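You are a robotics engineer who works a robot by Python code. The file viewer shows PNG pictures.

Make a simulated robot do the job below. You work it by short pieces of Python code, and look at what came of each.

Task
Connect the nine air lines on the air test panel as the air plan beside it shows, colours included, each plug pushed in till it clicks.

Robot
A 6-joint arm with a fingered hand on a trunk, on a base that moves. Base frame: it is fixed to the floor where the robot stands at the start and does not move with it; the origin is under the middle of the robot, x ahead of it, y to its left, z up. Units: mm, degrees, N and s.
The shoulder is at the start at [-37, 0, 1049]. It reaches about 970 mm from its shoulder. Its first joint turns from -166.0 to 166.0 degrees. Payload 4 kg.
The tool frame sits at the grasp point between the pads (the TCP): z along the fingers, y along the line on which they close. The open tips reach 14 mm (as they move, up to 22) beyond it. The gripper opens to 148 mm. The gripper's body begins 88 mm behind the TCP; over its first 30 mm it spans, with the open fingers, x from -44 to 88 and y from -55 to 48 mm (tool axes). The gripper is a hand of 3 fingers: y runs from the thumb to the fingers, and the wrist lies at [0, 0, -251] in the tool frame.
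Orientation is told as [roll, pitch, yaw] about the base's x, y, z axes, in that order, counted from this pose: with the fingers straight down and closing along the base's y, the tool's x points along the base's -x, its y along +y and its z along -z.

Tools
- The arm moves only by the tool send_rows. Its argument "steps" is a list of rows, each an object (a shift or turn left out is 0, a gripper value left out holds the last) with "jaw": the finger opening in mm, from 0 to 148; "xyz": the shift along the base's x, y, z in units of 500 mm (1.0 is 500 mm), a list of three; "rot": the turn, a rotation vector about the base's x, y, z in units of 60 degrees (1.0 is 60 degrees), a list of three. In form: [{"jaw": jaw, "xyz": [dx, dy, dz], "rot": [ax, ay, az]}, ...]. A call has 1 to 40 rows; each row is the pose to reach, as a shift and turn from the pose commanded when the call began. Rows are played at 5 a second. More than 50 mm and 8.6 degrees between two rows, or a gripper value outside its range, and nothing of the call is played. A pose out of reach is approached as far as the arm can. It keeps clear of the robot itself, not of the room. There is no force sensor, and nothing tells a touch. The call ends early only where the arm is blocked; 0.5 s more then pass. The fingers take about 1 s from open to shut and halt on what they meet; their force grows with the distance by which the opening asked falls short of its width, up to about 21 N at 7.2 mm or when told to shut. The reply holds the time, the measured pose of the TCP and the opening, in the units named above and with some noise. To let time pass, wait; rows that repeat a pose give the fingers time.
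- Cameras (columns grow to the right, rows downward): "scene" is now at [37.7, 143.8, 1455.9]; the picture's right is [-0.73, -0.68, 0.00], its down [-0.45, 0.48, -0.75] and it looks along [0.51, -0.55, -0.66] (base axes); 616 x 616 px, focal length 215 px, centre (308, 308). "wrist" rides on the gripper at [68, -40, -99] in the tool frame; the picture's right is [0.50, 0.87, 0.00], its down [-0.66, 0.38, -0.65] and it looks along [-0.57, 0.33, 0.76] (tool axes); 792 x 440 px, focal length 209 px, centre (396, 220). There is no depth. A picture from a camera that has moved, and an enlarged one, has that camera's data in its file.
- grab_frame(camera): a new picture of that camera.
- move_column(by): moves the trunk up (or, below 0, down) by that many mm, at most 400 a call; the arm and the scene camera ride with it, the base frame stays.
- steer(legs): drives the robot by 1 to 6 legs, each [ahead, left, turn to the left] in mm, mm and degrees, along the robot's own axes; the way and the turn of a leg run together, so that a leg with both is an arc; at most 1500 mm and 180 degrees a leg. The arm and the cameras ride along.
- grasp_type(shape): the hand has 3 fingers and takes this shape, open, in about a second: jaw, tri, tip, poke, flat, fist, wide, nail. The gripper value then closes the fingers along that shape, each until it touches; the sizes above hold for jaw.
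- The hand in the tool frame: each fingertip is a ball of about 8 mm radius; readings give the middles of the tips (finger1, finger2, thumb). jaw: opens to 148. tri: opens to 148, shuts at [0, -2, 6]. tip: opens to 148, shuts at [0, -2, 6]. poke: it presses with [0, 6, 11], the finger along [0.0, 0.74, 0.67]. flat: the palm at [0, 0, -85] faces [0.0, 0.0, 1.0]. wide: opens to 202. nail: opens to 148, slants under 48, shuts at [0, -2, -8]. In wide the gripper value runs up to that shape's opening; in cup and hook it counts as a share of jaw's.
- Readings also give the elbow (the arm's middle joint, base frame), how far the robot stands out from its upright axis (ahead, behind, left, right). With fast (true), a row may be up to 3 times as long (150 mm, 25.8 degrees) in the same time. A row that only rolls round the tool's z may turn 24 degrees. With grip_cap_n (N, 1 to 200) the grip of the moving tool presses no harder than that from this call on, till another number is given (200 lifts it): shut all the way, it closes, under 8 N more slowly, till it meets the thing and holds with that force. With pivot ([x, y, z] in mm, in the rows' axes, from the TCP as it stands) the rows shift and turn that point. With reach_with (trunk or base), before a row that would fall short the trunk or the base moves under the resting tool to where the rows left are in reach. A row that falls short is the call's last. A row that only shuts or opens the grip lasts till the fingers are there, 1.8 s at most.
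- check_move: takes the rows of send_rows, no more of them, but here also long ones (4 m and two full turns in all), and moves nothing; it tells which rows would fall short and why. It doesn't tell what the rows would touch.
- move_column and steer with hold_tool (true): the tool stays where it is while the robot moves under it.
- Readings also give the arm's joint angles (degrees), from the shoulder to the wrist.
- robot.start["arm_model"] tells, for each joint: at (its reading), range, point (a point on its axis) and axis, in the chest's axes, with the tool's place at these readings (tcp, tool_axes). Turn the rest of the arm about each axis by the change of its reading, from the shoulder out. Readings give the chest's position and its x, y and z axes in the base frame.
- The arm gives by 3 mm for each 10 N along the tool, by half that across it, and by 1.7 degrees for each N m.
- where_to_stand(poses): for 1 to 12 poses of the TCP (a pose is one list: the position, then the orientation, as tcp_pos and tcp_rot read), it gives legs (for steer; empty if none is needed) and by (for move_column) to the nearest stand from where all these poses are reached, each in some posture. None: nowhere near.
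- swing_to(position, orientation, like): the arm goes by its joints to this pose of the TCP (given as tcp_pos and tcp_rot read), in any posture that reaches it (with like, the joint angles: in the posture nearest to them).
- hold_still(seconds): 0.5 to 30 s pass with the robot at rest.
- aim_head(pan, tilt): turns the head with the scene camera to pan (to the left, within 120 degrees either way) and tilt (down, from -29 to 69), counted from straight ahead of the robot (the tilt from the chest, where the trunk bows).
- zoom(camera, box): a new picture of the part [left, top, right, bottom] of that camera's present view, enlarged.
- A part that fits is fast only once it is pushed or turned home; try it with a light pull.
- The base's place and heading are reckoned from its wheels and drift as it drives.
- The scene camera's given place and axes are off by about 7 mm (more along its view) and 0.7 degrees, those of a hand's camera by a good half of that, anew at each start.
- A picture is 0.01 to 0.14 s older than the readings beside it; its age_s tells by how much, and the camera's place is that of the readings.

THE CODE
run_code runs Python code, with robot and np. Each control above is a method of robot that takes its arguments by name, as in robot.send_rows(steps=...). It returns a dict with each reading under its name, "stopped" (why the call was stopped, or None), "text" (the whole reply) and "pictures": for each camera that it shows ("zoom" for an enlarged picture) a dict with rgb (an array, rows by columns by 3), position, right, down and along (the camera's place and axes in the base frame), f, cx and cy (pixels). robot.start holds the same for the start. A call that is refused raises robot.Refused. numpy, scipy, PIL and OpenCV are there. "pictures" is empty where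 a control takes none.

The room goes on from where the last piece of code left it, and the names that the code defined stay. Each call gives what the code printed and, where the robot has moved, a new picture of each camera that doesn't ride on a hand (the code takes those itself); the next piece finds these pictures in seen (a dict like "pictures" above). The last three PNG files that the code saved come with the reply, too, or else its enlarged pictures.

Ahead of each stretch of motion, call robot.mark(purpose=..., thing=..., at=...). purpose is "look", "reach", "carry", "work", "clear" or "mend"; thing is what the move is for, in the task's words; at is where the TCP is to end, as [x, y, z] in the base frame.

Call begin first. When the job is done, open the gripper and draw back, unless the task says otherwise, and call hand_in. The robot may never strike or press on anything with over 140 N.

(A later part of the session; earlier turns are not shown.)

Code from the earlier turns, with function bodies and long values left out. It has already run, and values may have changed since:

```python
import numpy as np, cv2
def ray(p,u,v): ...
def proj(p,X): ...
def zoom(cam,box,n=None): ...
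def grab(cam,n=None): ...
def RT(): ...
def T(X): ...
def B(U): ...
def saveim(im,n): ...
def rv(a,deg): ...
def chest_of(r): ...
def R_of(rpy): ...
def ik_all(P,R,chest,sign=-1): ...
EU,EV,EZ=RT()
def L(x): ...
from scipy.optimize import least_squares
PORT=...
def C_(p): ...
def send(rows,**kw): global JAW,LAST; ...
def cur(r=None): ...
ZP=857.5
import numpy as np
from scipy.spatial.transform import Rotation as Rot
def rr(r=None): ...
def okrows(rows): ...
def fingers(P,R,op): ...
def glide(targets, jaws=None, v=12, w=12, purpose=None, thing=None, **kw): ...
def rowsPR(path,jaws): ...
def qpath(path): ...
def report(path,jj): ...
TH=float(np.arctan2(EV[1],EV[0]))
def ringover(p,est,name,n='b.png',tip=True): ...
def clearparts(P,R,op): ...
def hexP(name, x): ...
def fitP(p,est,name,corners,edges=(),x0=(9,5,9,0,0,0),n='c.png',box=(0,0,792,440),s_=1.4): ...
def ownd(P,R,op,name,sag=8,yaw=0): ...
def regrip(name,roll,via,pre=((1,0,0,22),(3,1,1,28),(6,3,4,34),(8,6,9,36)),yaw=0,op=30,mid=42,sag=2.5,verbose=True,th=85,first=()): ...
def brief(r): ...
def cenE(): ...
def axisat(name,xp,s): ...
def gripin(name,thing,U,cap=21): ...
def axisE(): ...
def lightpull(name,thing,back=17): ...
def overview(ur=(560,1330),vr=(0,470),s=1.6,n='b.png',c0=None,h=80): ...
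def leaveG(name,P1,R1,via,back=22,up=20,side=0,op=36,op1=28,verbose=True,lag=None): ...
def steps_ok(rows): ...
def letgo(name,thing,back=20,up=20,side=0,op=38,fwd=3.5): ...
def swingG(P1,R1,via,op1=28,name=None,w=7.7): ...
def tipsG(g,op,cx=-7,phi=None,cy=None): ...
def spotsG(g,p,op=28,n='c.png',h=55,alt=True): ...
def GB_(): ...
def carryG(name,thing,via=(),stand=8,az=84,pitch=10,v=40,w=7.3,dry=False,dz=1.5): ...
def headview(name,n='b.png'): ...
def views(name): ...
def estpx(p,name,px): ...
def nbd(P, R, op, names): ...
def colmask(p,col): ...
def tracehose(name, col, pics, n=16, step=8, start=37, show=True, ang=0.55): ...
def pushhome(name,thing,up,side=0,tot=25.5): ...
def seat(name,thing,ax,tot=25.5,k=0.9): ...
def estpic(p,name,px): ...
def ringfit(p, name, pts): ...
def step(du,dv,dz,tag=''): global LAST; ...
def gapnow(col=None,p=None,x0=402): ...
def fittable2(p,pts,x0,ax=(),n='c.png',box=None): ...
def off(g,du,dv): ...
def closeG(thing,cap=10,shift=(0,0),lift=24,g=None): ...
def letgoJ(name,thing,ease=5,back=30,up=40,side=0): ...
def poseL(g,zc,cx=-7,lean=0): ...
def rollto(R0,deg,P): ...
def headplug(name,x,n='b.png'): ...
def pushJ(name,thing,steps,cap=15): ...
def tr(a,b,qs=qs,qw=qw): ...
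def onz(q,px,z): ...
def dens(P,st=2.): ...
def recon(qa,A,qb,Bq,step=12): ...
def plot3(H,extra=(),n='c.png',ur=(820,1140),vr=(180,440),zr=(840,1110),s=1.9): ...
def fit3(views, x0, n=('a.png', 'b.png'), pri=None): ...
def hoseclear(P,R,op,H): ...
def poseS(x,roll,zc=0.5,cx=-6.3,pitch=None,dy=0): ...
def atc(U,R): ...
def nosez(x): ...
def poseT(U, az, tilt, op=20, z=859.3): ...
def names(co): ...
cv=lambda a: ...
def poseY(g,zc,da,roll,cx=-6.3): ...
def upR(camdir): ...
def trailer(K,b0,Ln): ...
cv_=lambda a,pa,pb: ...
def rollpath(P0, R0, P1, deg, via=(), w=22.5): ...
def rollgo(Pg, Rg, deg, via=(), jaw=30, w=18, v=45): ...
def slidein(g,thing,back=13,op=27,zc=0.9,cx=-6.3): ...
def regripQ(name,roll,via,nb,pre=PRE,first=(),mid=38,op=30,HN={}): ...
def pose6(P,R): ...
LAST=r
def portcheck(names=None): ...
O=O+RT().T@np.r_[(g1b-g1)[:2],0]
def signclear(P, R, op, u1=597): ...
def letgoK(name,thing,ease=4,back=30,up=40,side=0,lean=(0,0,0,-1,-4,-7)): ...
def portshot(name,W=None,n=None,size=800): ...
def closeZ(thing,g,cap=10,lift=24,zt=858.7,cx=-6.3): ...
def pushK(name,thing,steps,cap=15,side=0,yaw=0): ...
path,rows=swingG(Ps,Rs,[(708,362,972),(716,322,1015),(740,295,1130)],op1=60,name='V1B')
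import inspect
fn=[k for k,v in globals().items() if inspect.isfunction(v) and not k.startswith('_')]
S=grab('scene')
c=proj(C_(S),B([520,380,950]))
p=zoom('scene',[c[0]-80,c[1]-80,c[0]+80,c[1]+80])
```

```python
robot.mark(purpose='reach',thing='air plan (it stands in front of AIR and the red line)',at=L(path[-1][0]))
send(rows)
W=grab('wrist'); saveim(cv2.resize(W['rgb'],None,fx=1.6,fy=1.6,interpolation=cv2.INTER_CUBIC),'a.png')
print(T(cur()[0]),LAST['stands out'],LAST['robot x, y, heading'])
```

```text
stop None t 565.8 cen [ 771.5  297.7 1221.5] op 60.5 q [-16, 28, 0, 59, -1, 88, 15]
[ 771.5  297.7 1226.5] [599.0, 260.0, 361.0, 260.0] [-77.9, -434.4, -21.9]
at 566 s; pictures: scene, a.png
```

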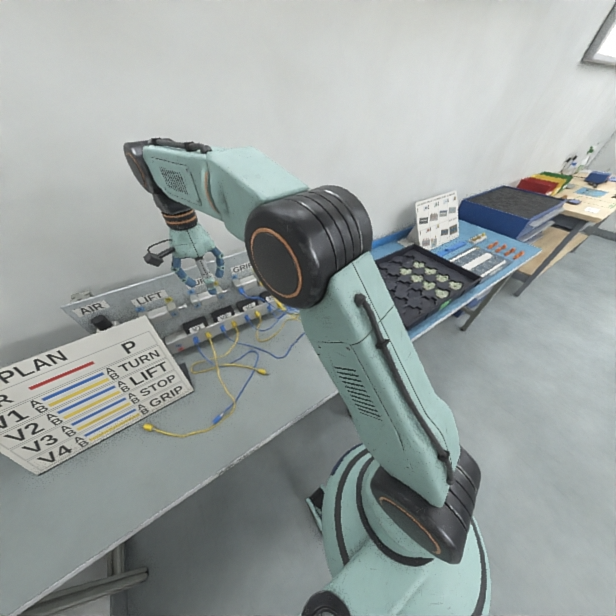

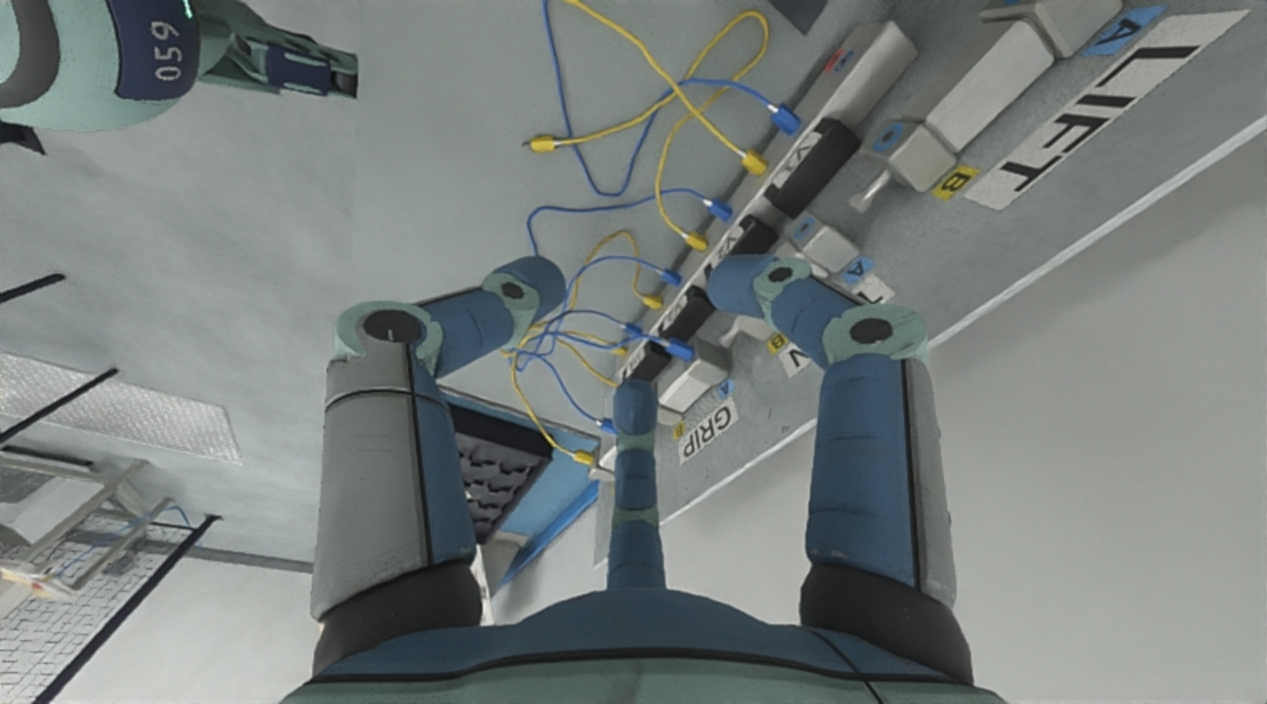

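```python
def baseT(r=None):
    r=r or LAST; b=r['robot x, y, heading']; return T([b[0],b[1],0])[:2], 90+b[2]-np.degrees(TH)
print(baseT())
b,h=baseT(); d=np.array([545,-236])-b; f=np.array([np.cos(np.radians(h)),np.sin(np.radians(h))]); l=np.array([-f[1],f[0]])
leg=[float(d@f),float(d@l),0]; print(leg)
robot.mark(purpose='reach',thing='air plan (it stands in front of AIR and the red line)',at=L(cur()[0]+d[0]*EU+d[1]*EV))
r=robot.steer(legs=[leg]); LAST=r; print(r['stopped'],baseT(),T(cur()[0]))
W=grab('wrist'); saveim(cv2.resize(W['rgb'],None,fx=1.6,fy=1.6,interpolation=cv2.INTER_CUBIC),'a.png')
```

```text
(array([ 912.4, -254.5]), np.float64(88.72345399177382))
[10.294016781574411, 367.6773999756834, 0]
None (array([ 534.8, -235.7]), np.float64(87.82345399177382)) [ 399.   321.  1226.4]
at 569 s; pictures: scene, a.png
```

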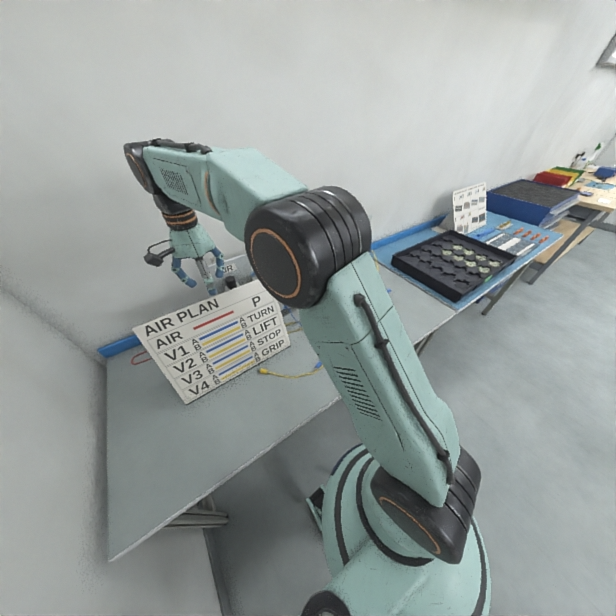

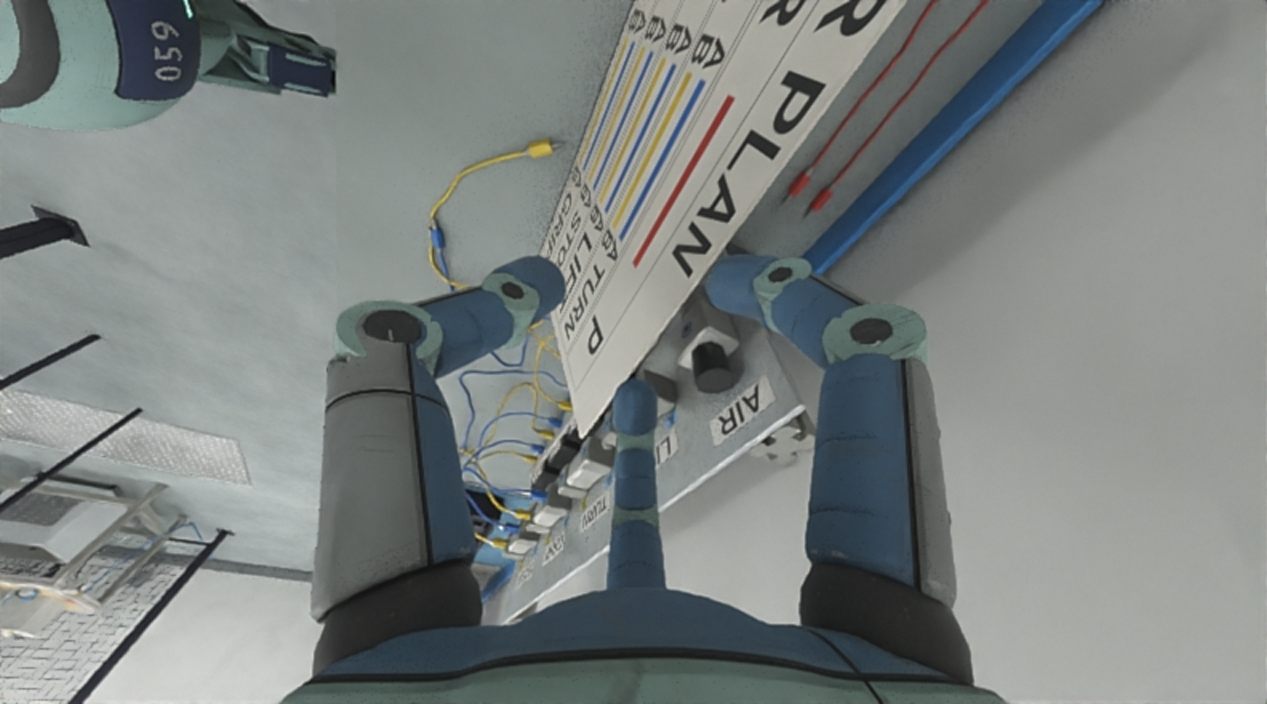

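```python
S0=grab('scene'); W0=grab('wrist')
ps=zoom('scene',[90,240,330,480]); saveim(cv2.resize(ps['rgb'],None,fx=1.7,fy=1.7,interpolation=cv2.INTER_CUBIC),'a.png')
pw=zoom('wrist',[300,130,560,330]); saveim(cv2.resize(pw['rgb'],None,fx=1.6,fy=1.6,interpolation=cv2.INTER_CUBIC),'b.png')
print(T(ps['position']),T(pw['position']),pw['rgb'].shape)
```

```text
[ 372.1 -185.6 1559.9] [ 329.7  281.5 1325. ] (440, 792, 3)
at 569 s; pictures: a.png, b.png
```

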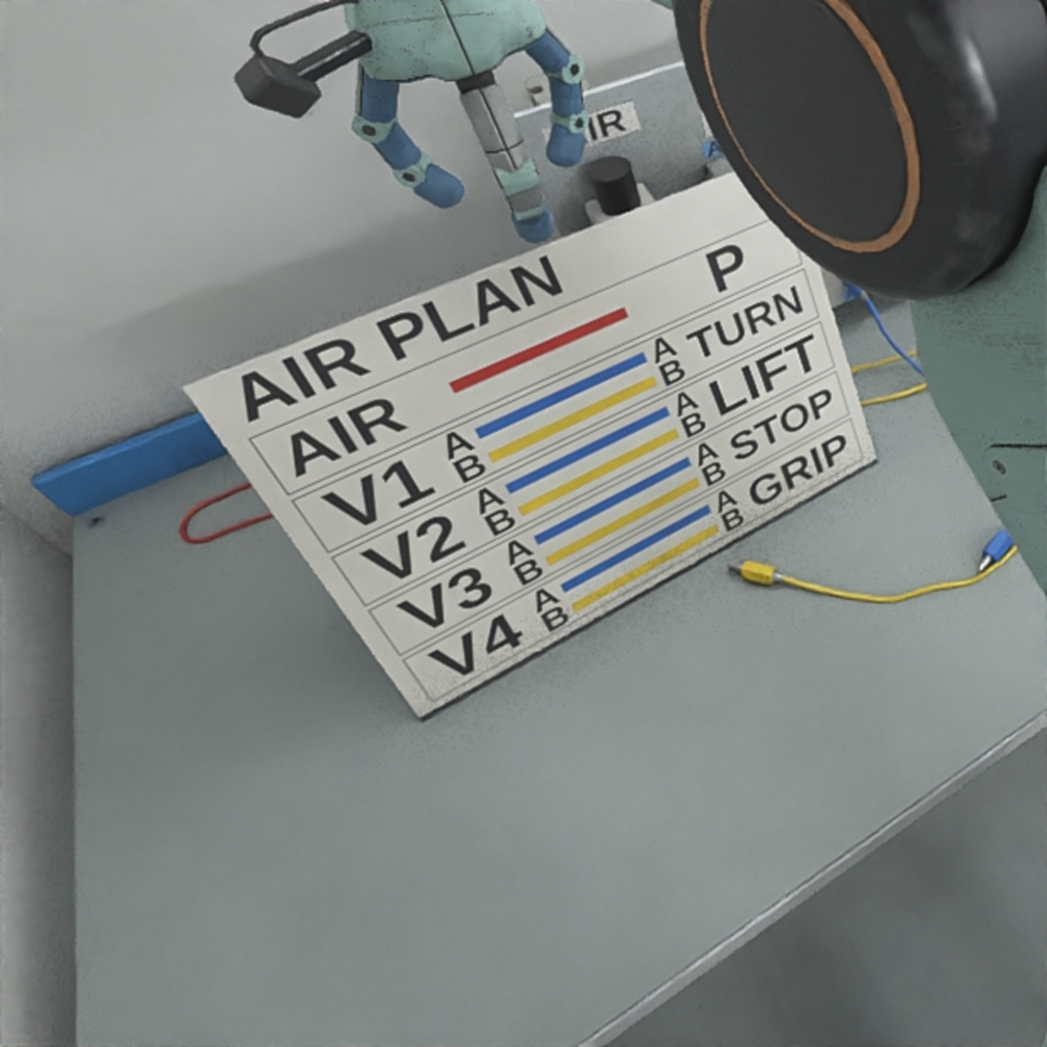

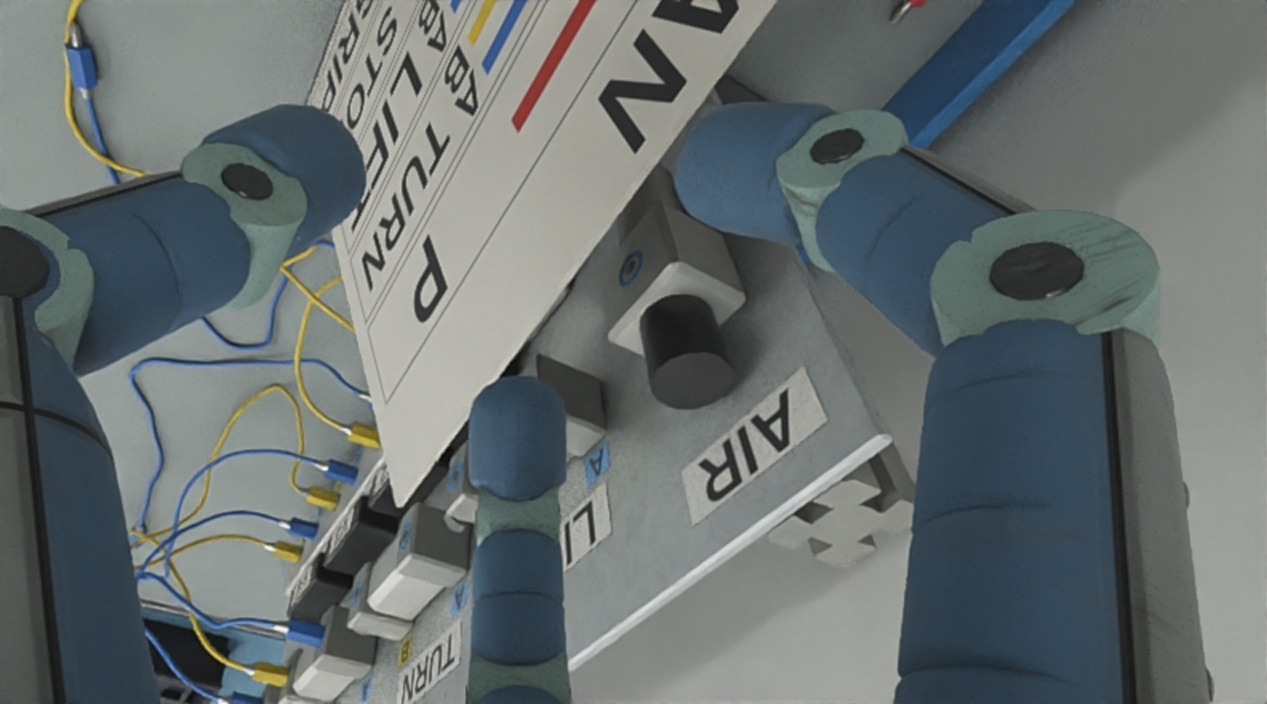

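```python
qs,qw=C_(ps),C_(pw)
def plane(q,a,b):
    o,d1=ray(q,*a); _,d2=ray(q,*b); n=np.cross(d1,d2); return o,n/np.linalg.norm(n)
def hit(q,px,pl):
    o,d=ray(q,*px); return T(o+d*((pl[0]-o)@pl[1])/(d@pl[1]))
s_=lambda a,k:(np.array(a,float)+0.5)/k-0.5
pls=plane(qs,s_((183,386),1.7),s_((735,173),1.7)); plw=plane(qw,s_((777,0),1.6),s_((403,506),1.6))
TL=hit(qs,s_((183,386),1.7),plw); TR_=hit(qw,s_((398,509),1.6),pls)
BL=onz(qs,s_((421,716),1.7),853); BR=onz(qs,s_((876,461),1.7),853)
print(TL,TR_,BL,BR)
# AIR port from the wrist, on the plane v=422
def onv(q,px,v):
    o,d=ray(q,*px); o_=T(o); d_=RT()@d; return o_+d_*(v-o_[1])/d_[1]
print('AIR',onv(qw,s_((630,268),1.6),422),'TA',onv(qw,s_((404,541),1.6),422),PORT['TA'])
print('table front edge',[onz(qs,s_(a,1.7),850).round(0) for a in ((585,1040),(1040,718))],'left',[onz(qs,s_(a,1.7),850).round(0) for a in ((75,520),(77,1000))])
q0=C_(W0)
print('red',[onz(q0,s_(a,1.6),ZP).round(0) for a in ((798,185),(821,201))],'Y1b',onz(q0,s_((539,150),1.6),ZP),'B1b',onz(q0,s_((438,239),1.6),ZP))
```

```text
[ 191.8  364.6 1135.6] [ 596.6  372.8 1133.2] [195.3 261.2 853. ] [592.4 266.8 853. ]
AIR [ 474.2  422.  1066. ] TA [ 719.3  422.  1066. ] [ 720.4  421.8 1065.7]
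table front edge [array([232.,   7., 850.]), array([576.,   2., 850.])] left [array([-17., 609., 850.]), array([-21., 202., 850.])]
red [array([327., 526., 858.]), array([326., 568., 858.])] Y1b [453.5 221.2 857.5] B1b [629.6 132.2 857.5]
at 569 s; pictures: none, as the robot has not moved
```

```python
SIGN0=dict(TL=TL,TR=TR_,BL=BL,BR=BR); SIGNPIC=(ps,pw,S0,W0,O.copy(),TH)
F0=(BL+BR)/2; TOPm=(TL+TR_)/2; e1=(BR-BL)+(TR_-TL); e1[2]=0; e1/=np.linalg.norm(e1); e3=TOPm-F0; e3-=e1*(e3@e1); Hs=np.linalg.norm(e3); e3/=Hs; e2=np.cross(e3,e1)
print(F0,TOPm,e1,e3,Hs,np.degrees(np.arcsin(e3[1])))
toB=lambda d:RT().T@np.array(d,float)
def poseSign(down,lean=12):
    n=np.cross([0,0,1.],e1); zz=-(n*np.sin(np.radians(lean))+np.array([0,0,1.])*np.cos(np.radians(lean))); y=n*np.cos(np.radians(lean))-np.array([0,0,1.])*np.sin(np.radians(lean))
    R=np.array([toB(np.cross(y,zz)),toB(y),toB(zz)]).T
    return B(TOPm-e3*down+2*e2)-R@np.array([0,-3.3,6]),R
T_=[poseSign(-32,9),poseSign(5,11.5),poseSign(35)]
path,jj=glide(T_,[60,56,48],v=22,w=6,dry=True); report(path,jj); rows=rowsPR(path,jj); print(okrows(rows))
for (P,R),j in zip(path,jj):
    F=fingers(P,R,j); d=(F[...,:3]-TOPm)@e2-2; hgt=(F[...,:3]-TOPm)@e3
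    dist=np.hypot(np.maximum(np.abs(d)-2,0),np.maximum(hgt,0))-F[...,3]; print(T(P).round(0),dist.min(1).round(0))
print('wall',[onz(qs,s_(a,1.7),850).round(0) for a in ((75,520),(77,1000))])
```

```text
[393.8 264.  853. ] [ 394.2  368.7 1134.4] [1. 0. 0.] [-0.   0.3  0.9] 300.2305773640279 20.40030834810812
9 rows {'panel': 27.4, 'cam': 145.2, 'seated': 99.0, 'table': 238.8} q [nan nan nan nan nan nan] [nan nan nan nan nan nan] end [-15.  76. -14.   1. 125.  12.]
False
[ 398.  331. 1222.] [ 75.  75. 103.]
[ 397.  350. 1213.] [63. 63. 86.]
[ 396.  367. 1201.] [54. 53. 68.]
[ 394.  381. 1186.] [44. 44. 49.]
[ 394.  386. 1167.] [32. 32. 31.]
[ 394.  379. 1147.] [16. 16. 22.]
[ 394.  371. 1128.] [10. 10. 21.]
[ 394.  365. 1113.] [ 9.  9. 19.]
[ 394.  363. 1106.] [ 9.  9. 18.]
wall [array([-17., 609., 850.]), array([-21., 202., 850.])]
at 569 s; pictures: scene
```

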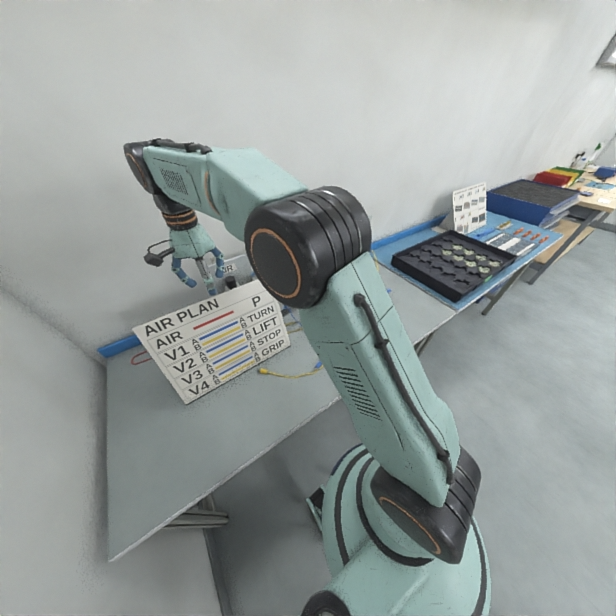

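```python
for lean in (0,2,4,6):
    P,R=poseSign(30,lean); print(lean,ik_all(P,R,chest_of(LAST),sign=1))
T_=[poseSign(-26,0),poseSign(4,1.5),poseSign(30,4)]
T_[0]=(T_[0][0]-EV*6,T_[0][1])
path,jj=glide(T_,[62,60,52],v=22,w=6,dry=True); report(path,jj); rows=rowsPR(path,jj); print(okrows(rows))
for (P,R),j in zip(path,jj):
    F=fingers(P,R,j); d=(F[...,:3]-TOPm)@e2-2; hgt=(F[...,:3]-TOPm)@e3
    dist=np.hypot(np.maximum(np.abs(d)-2,0),np.maximum(hgt,0))-F[...,3]; print(T(P).round(0),dist.min(1).round(0))
print(qpath(path).round(0))
```

```text
0 [-15.6  38.   60.8  -1.4  76.2  12.7]
2 [-15.4  39.8  57.6  -1.   79.6  12.4]
4 [-15.3  41.7  54.1  -0.5  83.1  12.1]
6 [-15.1  43.8  50.4  -0.1  86.8  11.9]
8 rows {'panel': 39.4, 'cam': 155.5, 'seated': 99.0, 'table': 246.1} q [-16.  30.  46.  -1.  83.  12.] [-15.  42.  56.  -1.  89.  14.] end [-15.  42.  54.  -1.  83.  12.]
True
[ 398.  331. 1220.] [ 74.  74. 102.]
[ 397.  348. 1208.] [60. 60. 82.]
[ 395.  364. 1194.] [47. 47. 61.]
[ 394.  375. 1176.] [35. 35. 40.]
[ 394.  376. 1155.] [20. 20. 26.]
[ 394.  372. 1134.] [11. 11. 22.]
[ 394.  367. 1118.] [10. 10. 20.]
[ 394.  364. 1111.] [ 9.  9. 19.]
[[-16.  30.  56.  -1.  88.  14.]
 [-16.  34.  52.  -1.  89.  14.]
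 [-16.  38.  48.  -1.  89.  13.]
 [-16.  40.  46.  -1.  89.  12.]
 [-15.  41.  49.  -1.  86.  12.]
 [-15.  41.  52.  -1.  84.  12.]
 [-15.  41.  53.  -1.  83.  12.]
 [-15.  42.  54.  -1.  83.  12.]]
at 569 s; pictures: scene
```

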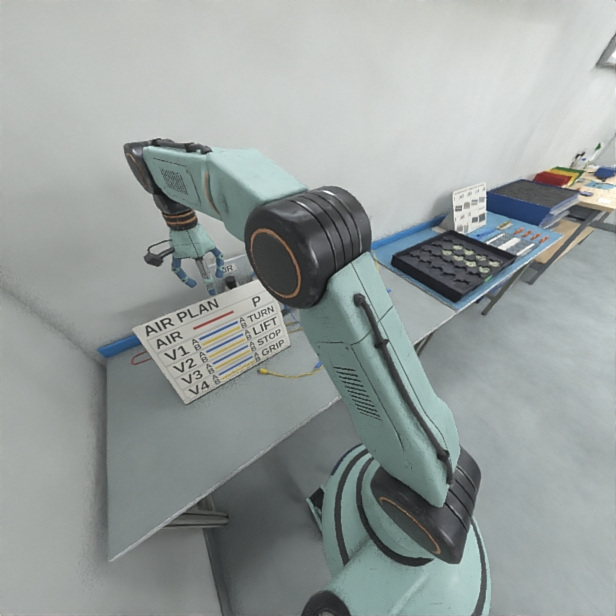

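```python
T_=[(poseSign(-20,1)[0]-EV*5,poseSign(-20,1)[1])]
path,jj=glide([(B([396,360,1198]),T_[0][1])]+T_,[62,62],v=24,w=6,dry=True); report(path,jj); rows=rowsPR(path,jj)
robot.mark(purpose='reach',thing='air plan',at=L(poseSign(30,9)[0])); send(rows)
W1=grab('wrist'); q1=C_(W1); im=W1['rgb'].copy()
for a in np.linspace(0,1,21): 
    c=proj(q1,B(TL+(TR_-TL)*a)); cv2.circle(im,(int(round(c[0])),int(round(c[1]))),1,(255,0,0),-1)
saveim(cv2.resize(im,None,fx=1.6,fy=1.6,interpolation=cv2.INTER_CUBIC),'a.png')
p=zoom('scene',[150,240,250,340]); saveim(p['rgb'],'b.png')
```

```text
6 rows {'panel': 40.0, 'cam': 165.0, 'seated': 99.0, 'table': 293.9} q [-16.  31.  46.  -1.  88.  12.] [-15.  41.  55.  -1.  91.  14.] end [-15.  41.  47.  -1.  88.  12.]
stop None t 571.1 cen [ 393.9  374.  1152.5] op 61.8 q [-15, 41, 0, 48, -1, 87, 12]
at 571 s; pictures: scene, a.png, b.png
```

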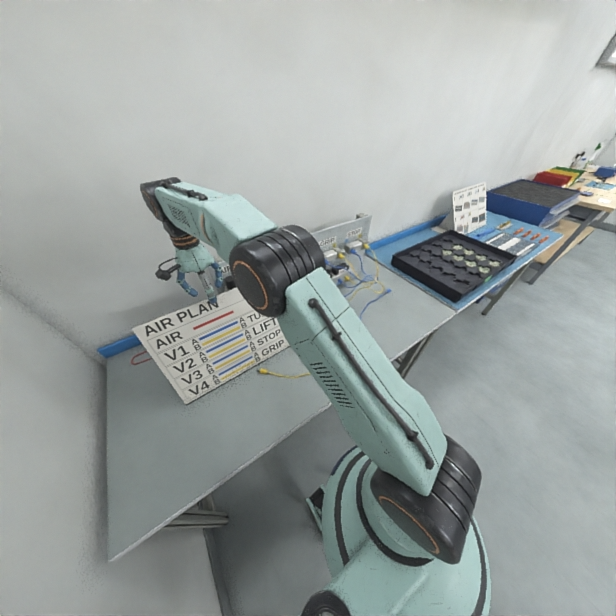

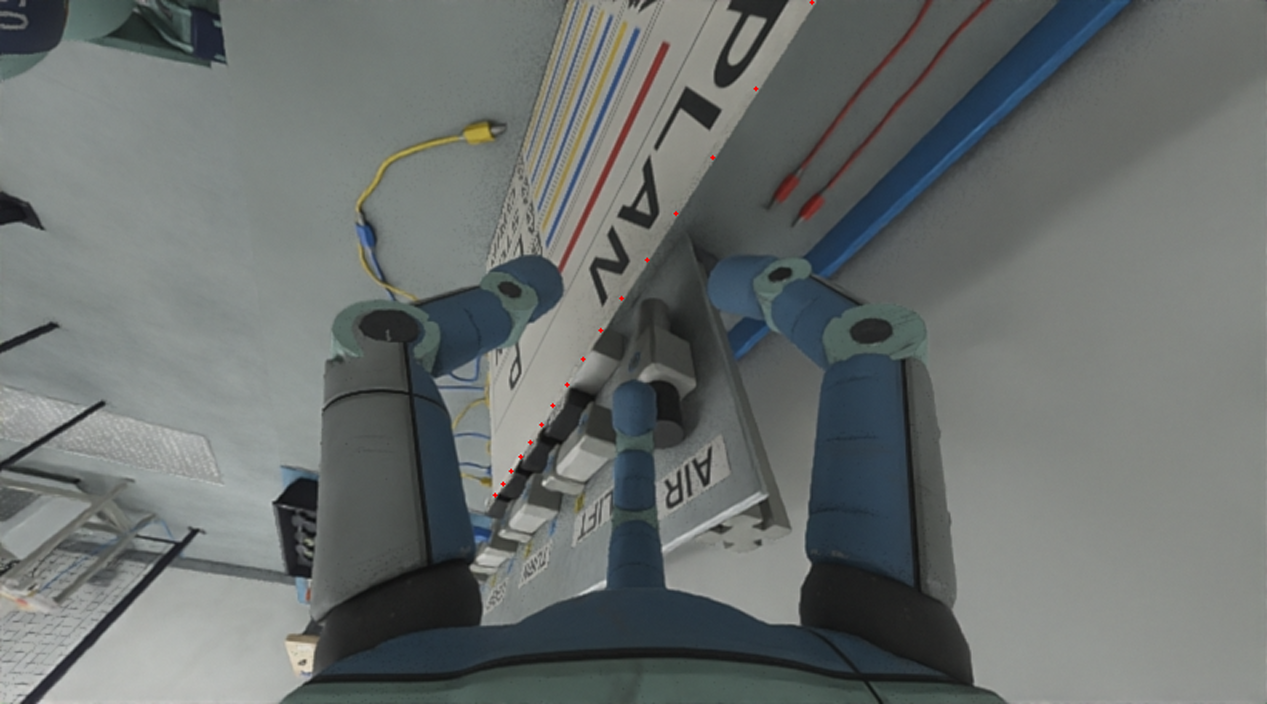

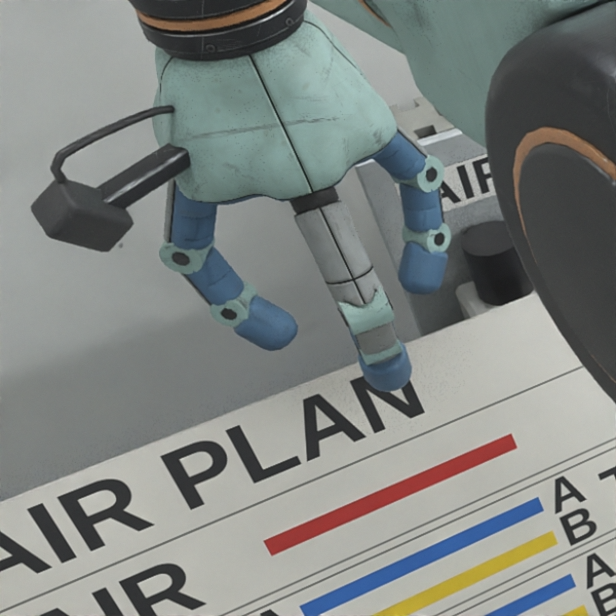

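```python
T_=[poseSign(6,4),poseSign(31,9)]
path,jj=glide(T_,[58,44],v=16,w=4,dry=True); report(path,jj); rows=rowsPR(path,jj); assert okrows(rows)
send(rows+[dict(rows[-1],jaw=0.)]*2,grip_cap_n=200); print(rr(),LAST['fingertips'])
SG0=(np.array(LAST['tcp_pos'],float),R_of(LAST['tcp_rot'])); SGc=T_[-1]
pa=zoom('scene',[120,260,320,420]); 
def tiltS(P,R,a,lift=0,k=0.5):
    # tip the sign about its front foot edge; the hand turns by a share of it
    Rd_=rv(toB(e1),a); return B(F0)+Rd_@(P-B(F0))+EZ*lift,rv(toB(e1),a*k)@R
robot.mark(purpose='carry',thing='air plan',at=L(tiltS(*SGc,2.4)[0]))
send(rowsPR([tiltS(*SGc,a) for a in (0.8,1.8,2.4)],0)); print(rr(),(T(cur()[0])-T(SG0[0])).round(1),(T(tiltS(*SGc,2.4)[0])-T(SGc[0])).round(1))
pb=zoom('scene',[120,260,320,420]); saveim(np.hstack([pa['rgb'],pb['rgb']]),'a.png')
saveim(np.dstack([pa['rgb'][...,0],pb['rgb'][...,1],pb['rgb'][...,2]]),'b.png')
```

```text
5 rows {'panel': 38.5, 'cam': 149.1, 'seated': 99.0, 'table': 243.7} q [-15.  41.  44.  -1.  87.  12.] [-15.  47.  48.   1.  92.  12.] end [-15.  47.  44.   1.  92.  12.]
stop None t 575.3 cen [ 394.8  365.3 1105.6] op 10.3 q [-15, 48, 0, 43, 1, 93, 12]
('r', array([ 4.1,  5.3, 14. ]), 'z', array([4. , 4.1, 3.9]), 'op', 10.3) [[4.1, 0.4, 4.0], [-5.3, 0.0, 4.1], [0.6, -14.0, 3.9]]
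stop None t 576.1 cen [ 394.4  352.7 1109.3] op 10.3 q [-15, 43, 0, 52, 0, 88, 12]
('r', array([ 4.1,  5.3, 13.1]), 'z', array([4. , 4.1, 3.8]), 'op', 10.3) [ -0.4 -12.8   3.8] [  0.2 -10.9   4. ]
at 576 s; pictures: scene, a.png, b.png
```

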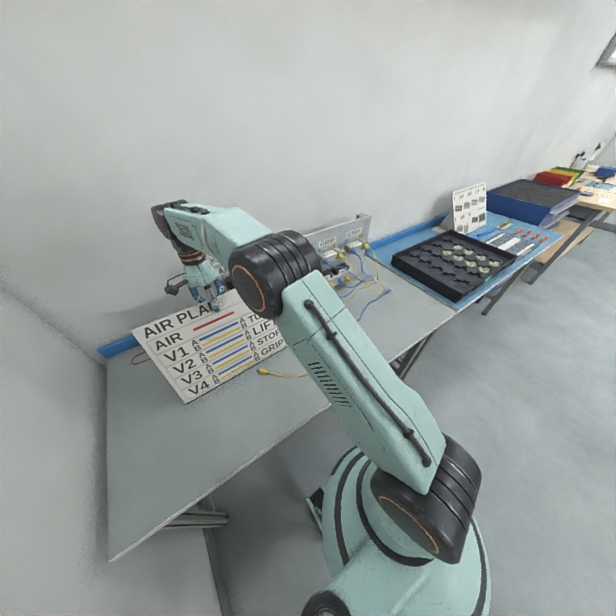

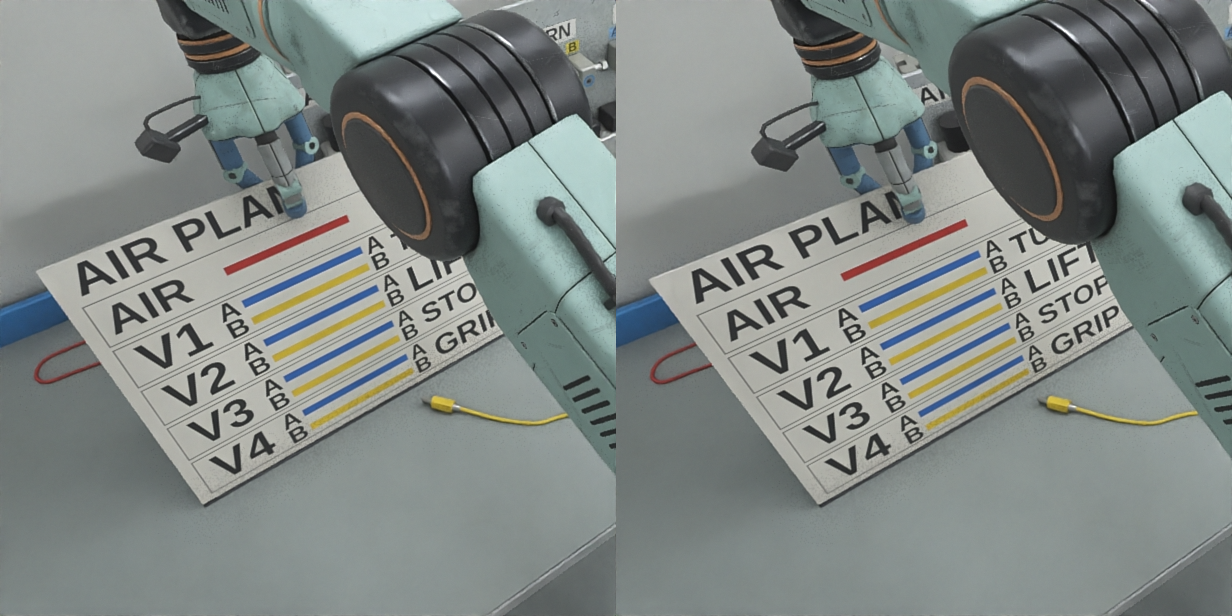

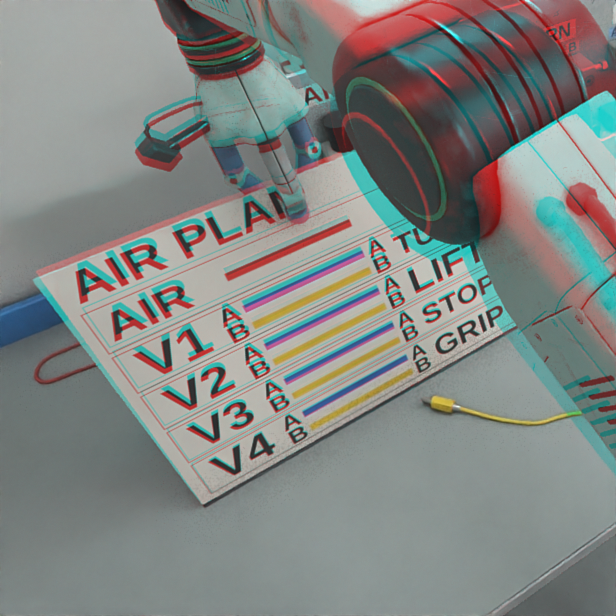

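```python
path=[tiltS(*SGc,a,l) for a,l in ((4,0),(6.5,0),(9,1),(11,4),(12,10),(12.3,18),(12.3,26),(12.3,30))]
robot.mark(purpose='carry',thing='air plan',at=L(path[-1][0]))
send(rowsPR(path,0)); print(rr(),(T(cur()[0])-T(path[-1][0])).round(1),LAST['fingertips'])
pb=zoom('scene',[120,260,320,460]); saveim(cv2.resize(pb['rgb'],None,fx=1.5,fy=1.5,interpolation=cv2.INTER_CUBIC),'a.png')
W1=grab('wrist'); saveim(cv2.resize(W1['rgb'],None,fx=1.6,fy=1.6,interpolation=cv2.INTER_CUBIC),'b.png')
```

```text
stop None t 578.8 cen [ 395.5  305.5 1148.4] op 9.9 q [-17, 29, 0, 70, -1, 79, 14]
('r', array([ 4.1,  5.3, 14.2]), 'z', array([4. , 4.1, 3.6]), 'op', 9.9) [ 0.2 -1.1 -2. ] [[4.1, 0.4, 4.0], [-5.3, 0.0, 4.1], [0.2, -14.2, 3.6]]
at 579 s; pictures: scene, a.png, b.png
```

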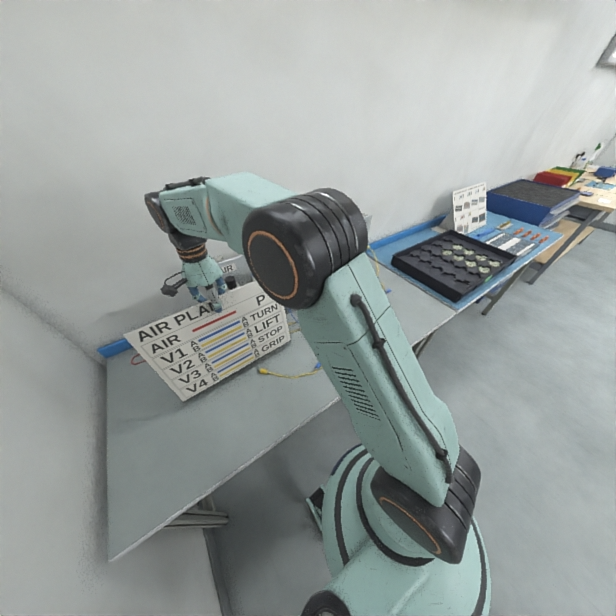

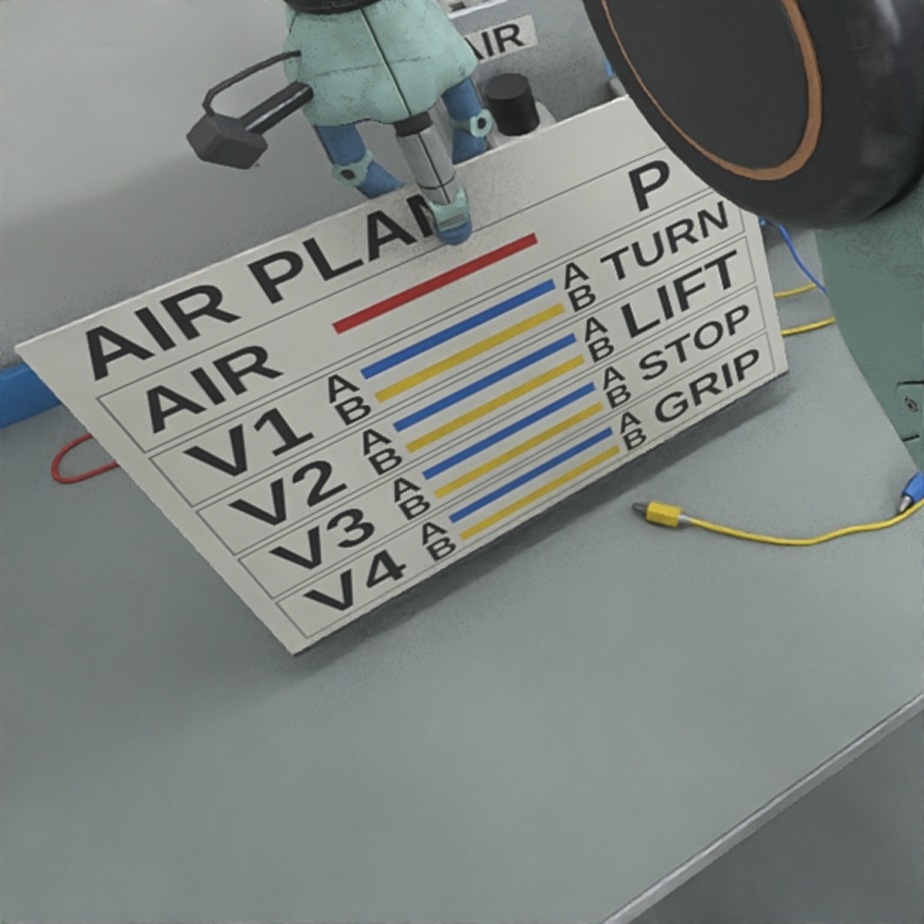

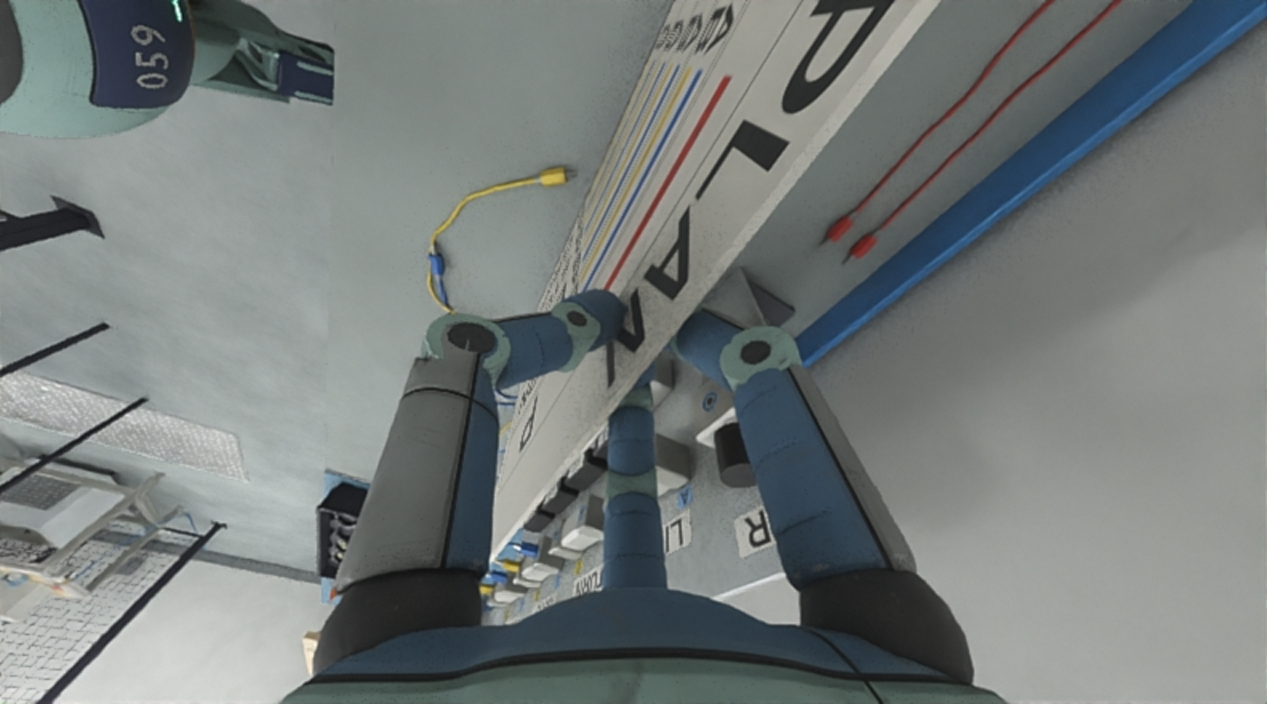

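```python
Wd=399.; SM=dict(BL=(-Wd/2,0),BR=(Wd/2,0),TL=(-Wd/2,300),TR=(Wd/2,300))
def signpts(x,keys):
    R=Rot.from_euler('ZYX',[x[3],x[4],-x[5]],degrees=True).as_matrix(); return np.array([x[:3]+R@[SM[k][0],0,SM[k][1]] for k in keys])
def fitsign(obs,x0,grip=None):
    def res(x):
        r=[]
        for q,k,px in obs: r+=list((proj(q,B(signpts(x,[k])[0]))-px)*600/q['f'])
        if grip is not None:
            R=Rot.from_euler('ZYX',[x[3],x[4],-x[5]],degrees=True).as_matrix(); g=R.T@(grip-x[:3]); r+=[g[0]/3,(g[1]-1)/1.5,(g[2]-269)/4]
        return np.array(r)
    s=least_squares(res,np.array(x0,float)); print('sign',s.x,'rms',np.sqrt(np.mean(s.fun**2)).round(2)); print(signpts(s.x,['BL','BR','TL','TR']).round(0)); return s.x
gp=lambda:T(np.array(LAST['tcp_pos'],float)+R_of(LAST['tcp_rot'])@[0,-7,4])
qb=C_(pb); xs=fitsign([(qb,'TL',s_((15,348),1.5)),(qb,'BL',s_((293,655),1.5)),(qb,'BR',s_((787,372),1.5)),(C_(W1),'TR',s_((493,560),1.6))],[394,264,880,1,0,8],gp())
xs0=fitsign([(qs,'TL',s_((183,386),1.7)),(qs,'BL',s_((421,716),1.7)),(qs,'BR',s_((876,461),1.7)),(qw,'TR',s_((398,509),1.6))],[394,264,853,1,0,20])
S=grab('scene'); saveim(cv2.resize(zoom('scene',[0,250,330,580])['rgb'],None,fx=1.5,fy=1.5),'a.png')
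```

```text
sign [393.1 265.2 878.4   2.3  -0.    8.1] rms 1.89
[[ 194.  257.  878.]
 [ 592.  273.  878.]
 [ 192.  300. 1175.]
 [ 591.  316. 1175.]]
sign [394.1 263.4 855.    0.6  -0.4  20.5] rms 0.65
[[ 195.  261.  853.]
 [ 594.  266.  857.]
 [ 191.  366. 1134.]
 [ 590.  371. 1138.]]
at 579 s; pictures: a.png
```

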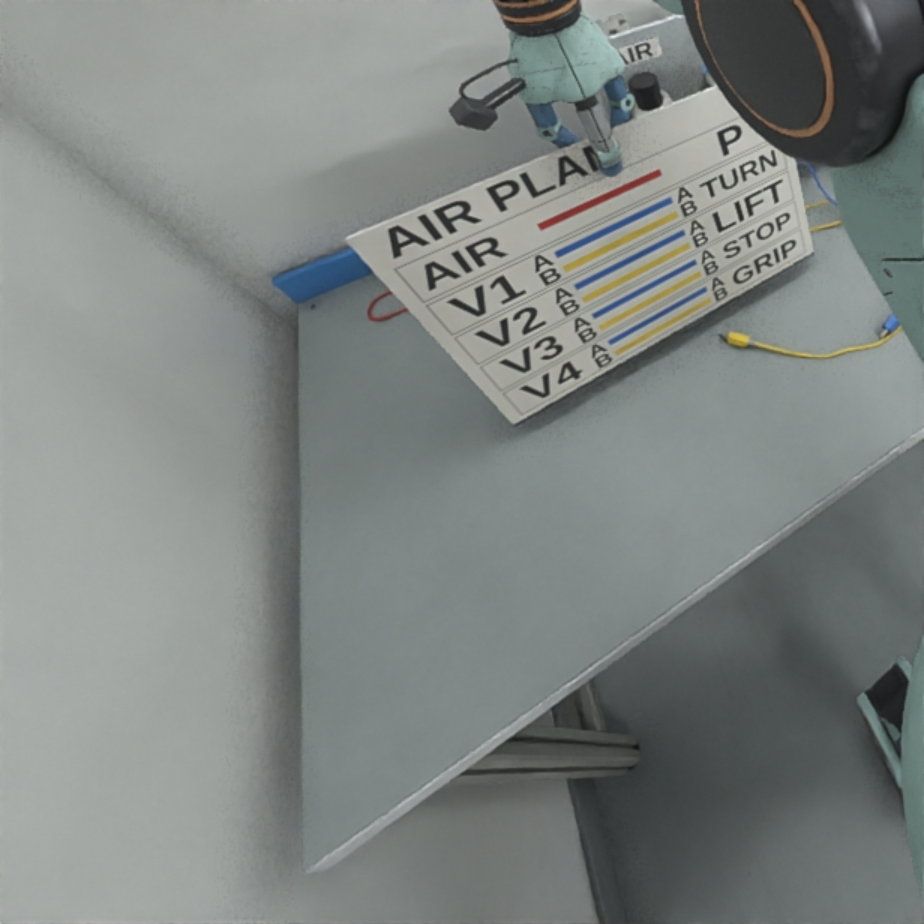

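```python
Ph,Rh=tiltS(*SGc,12.3,30); Fh=B(F0)
def signat(uv,yaw,a=12.3,lift=30):
    # hand pose for the sign's front foot edge at uv, turned by yaw
    P,R=tiltS(*SGc,a,lift); Rz=rv(EZ,yaw); return B([uv[0],uv[1],F0[2]])+Rz@(P-B(F0)),Rz@R
PK=(38,232)
K=[((340,250),-6,12.3,33),((240,235),-32,12.3,35),((130,230),-66,12.3,35),((60,231),-86,12.3,30),(PK,-90,12.3,18)]
T_=[signat(*k) for k in K]
path,jj=glide(T_,v=22,w=5.5,dry=True); report(path,10); rows=rowsPR(path,0); print(robot.check_move(steps=rows)['text'][:300])
def corners(P,R):
    Rr=R@Rh.T; out=[]
    for a in (-200,200):
        for b,z in ((0,0),(137,30),(42,297)):
            out.append(T(P+Rr@(B(F0+e1*a+np.cross([0,0,1],e1)*b+[0,0,z+27])-Ph)))
    return np.array(out)
for P,R in path[::2]+[path[-1]]:
    c=corners(P,R); print(T(P).round(0),c.min(0).round(0),c.max(0).round(0),c[4].round(0))
print(qpath(path)[[0,len(path)//2,-1]].round(0)); print(ik_all(*signat(PK,-90,0,0),chest_of(LAST),sign=1))
```

```text
20 rows {'panel': 119.5, 'cam': 221.0, 'seated': 99.0, 'table': 279.0} q [-46.  29.  46.  -2.  79.  16.] [-18.  44.  70.  -0.  84. 133.] end [-46.  44.  46.  -2.  84. 133.]
every row is in reach
fingertips at the last pose, as now bent (base frame): [[673.0, 171.0, 1141.0], [665.0, 174.0, 1141.0], [674.0, 186.0, 1141.0]]
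[ 384.  303. 1155.] [182. 259. 879.] [ 582.  396. 1177.] [582. 396. 909.]
[ 343.  292. 1159.] [138. 230. 883.] [ 549.  405. 1180.] [549. 366. 913.]
[ 306.  282. 1160.] [100. 187. 884.] [ 522.  428. 1181.] [522. 319. 914.]
[ 277.  274. 1160.] [ 77. 147. 885.] [ 496.  449. 1182.] [496. 270. 915.]
[ 246.  266. 1160.] [ 59. 112. 885.] [ 460.  463. 1182.] [460. 221. 915.]
[ 217.  258. 1160.] [ 50.  83. 885.] [ 420.  471. 1182.] [420. 174. 915.]
[ 189.  251. 1160.] [ 47.  59. 885.] [ 372.  472. 1182.] [372. 131. 915.]
[ 157.  243. 1160.] [ 45.  43. 885.] [ 314.  465. 1182.] [314.  91. 915.]
[ 122.  236. 1158.] [ 45.  34. 883.] [ 249.  451. 1180.] [249.  57. 913.]
[  87.  231. 1148.] [ 37.  32. 872.] [ 188.  436. 1169.] [188.  36. 902.]
[  81.  231. 1143.] [ 35.  32. 868.] [ 178.  434. 1165.] [178.  34. 898.]
[[-18.  29.  70.  -1.  79.  16.]
 [-34.  32.  64.  -0.  80.  80.]
 [-46.  44.  46.  -2.  84. 133.]]
[-40.1  33.7  71.    4.3  66.  125. ]
at 579 s; pictures: scene
```

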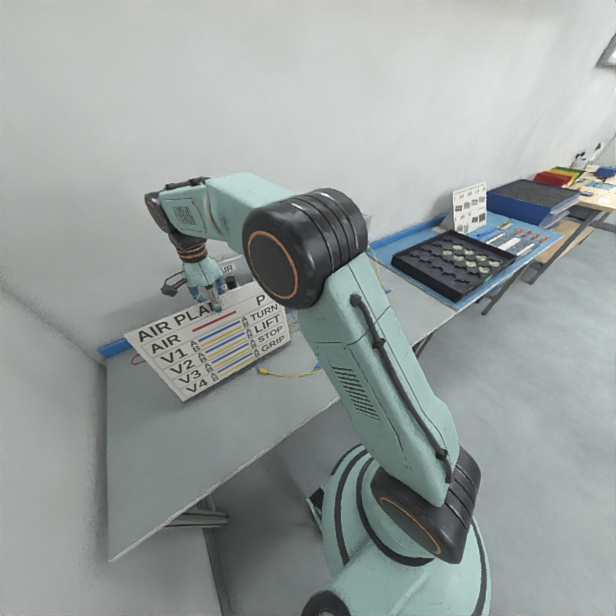

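```python
robot.mark(purpose='carry',thing='air plan',at=L(signat(PK,-90,0,0)[0]))
send(rows); print(rr(),(T(cur()[0])-T(path[-1][0])).round(1))
pb=zoom('scene',[20,240,290,510]); saveim(cv2.resize(pb['rgb'],None,fx=1.5,fy=1.5,interpolation=cv2.INTER_CUBIC),'a.png')
W1=grab('wrist'); saveim(cv2.resize(W1['rgb'],None,fx=1.6,fy=1.6,interpolation=cv2.INTER_CUBIC),'b.png')
```

```text
stop None t 583.3 cen [  81.3  231.5 1138.7] op 9.9 q [-46, 44, 0, 46, -2, 84, 133]
('r', array([ 4.1,  5.3, 14.2]), 'z', array([4. , 4.1, 3.6]), 'op', 9.9) [0.6 1.  0.3]
at 583 s; pictures: scene, a.png, b.png
```

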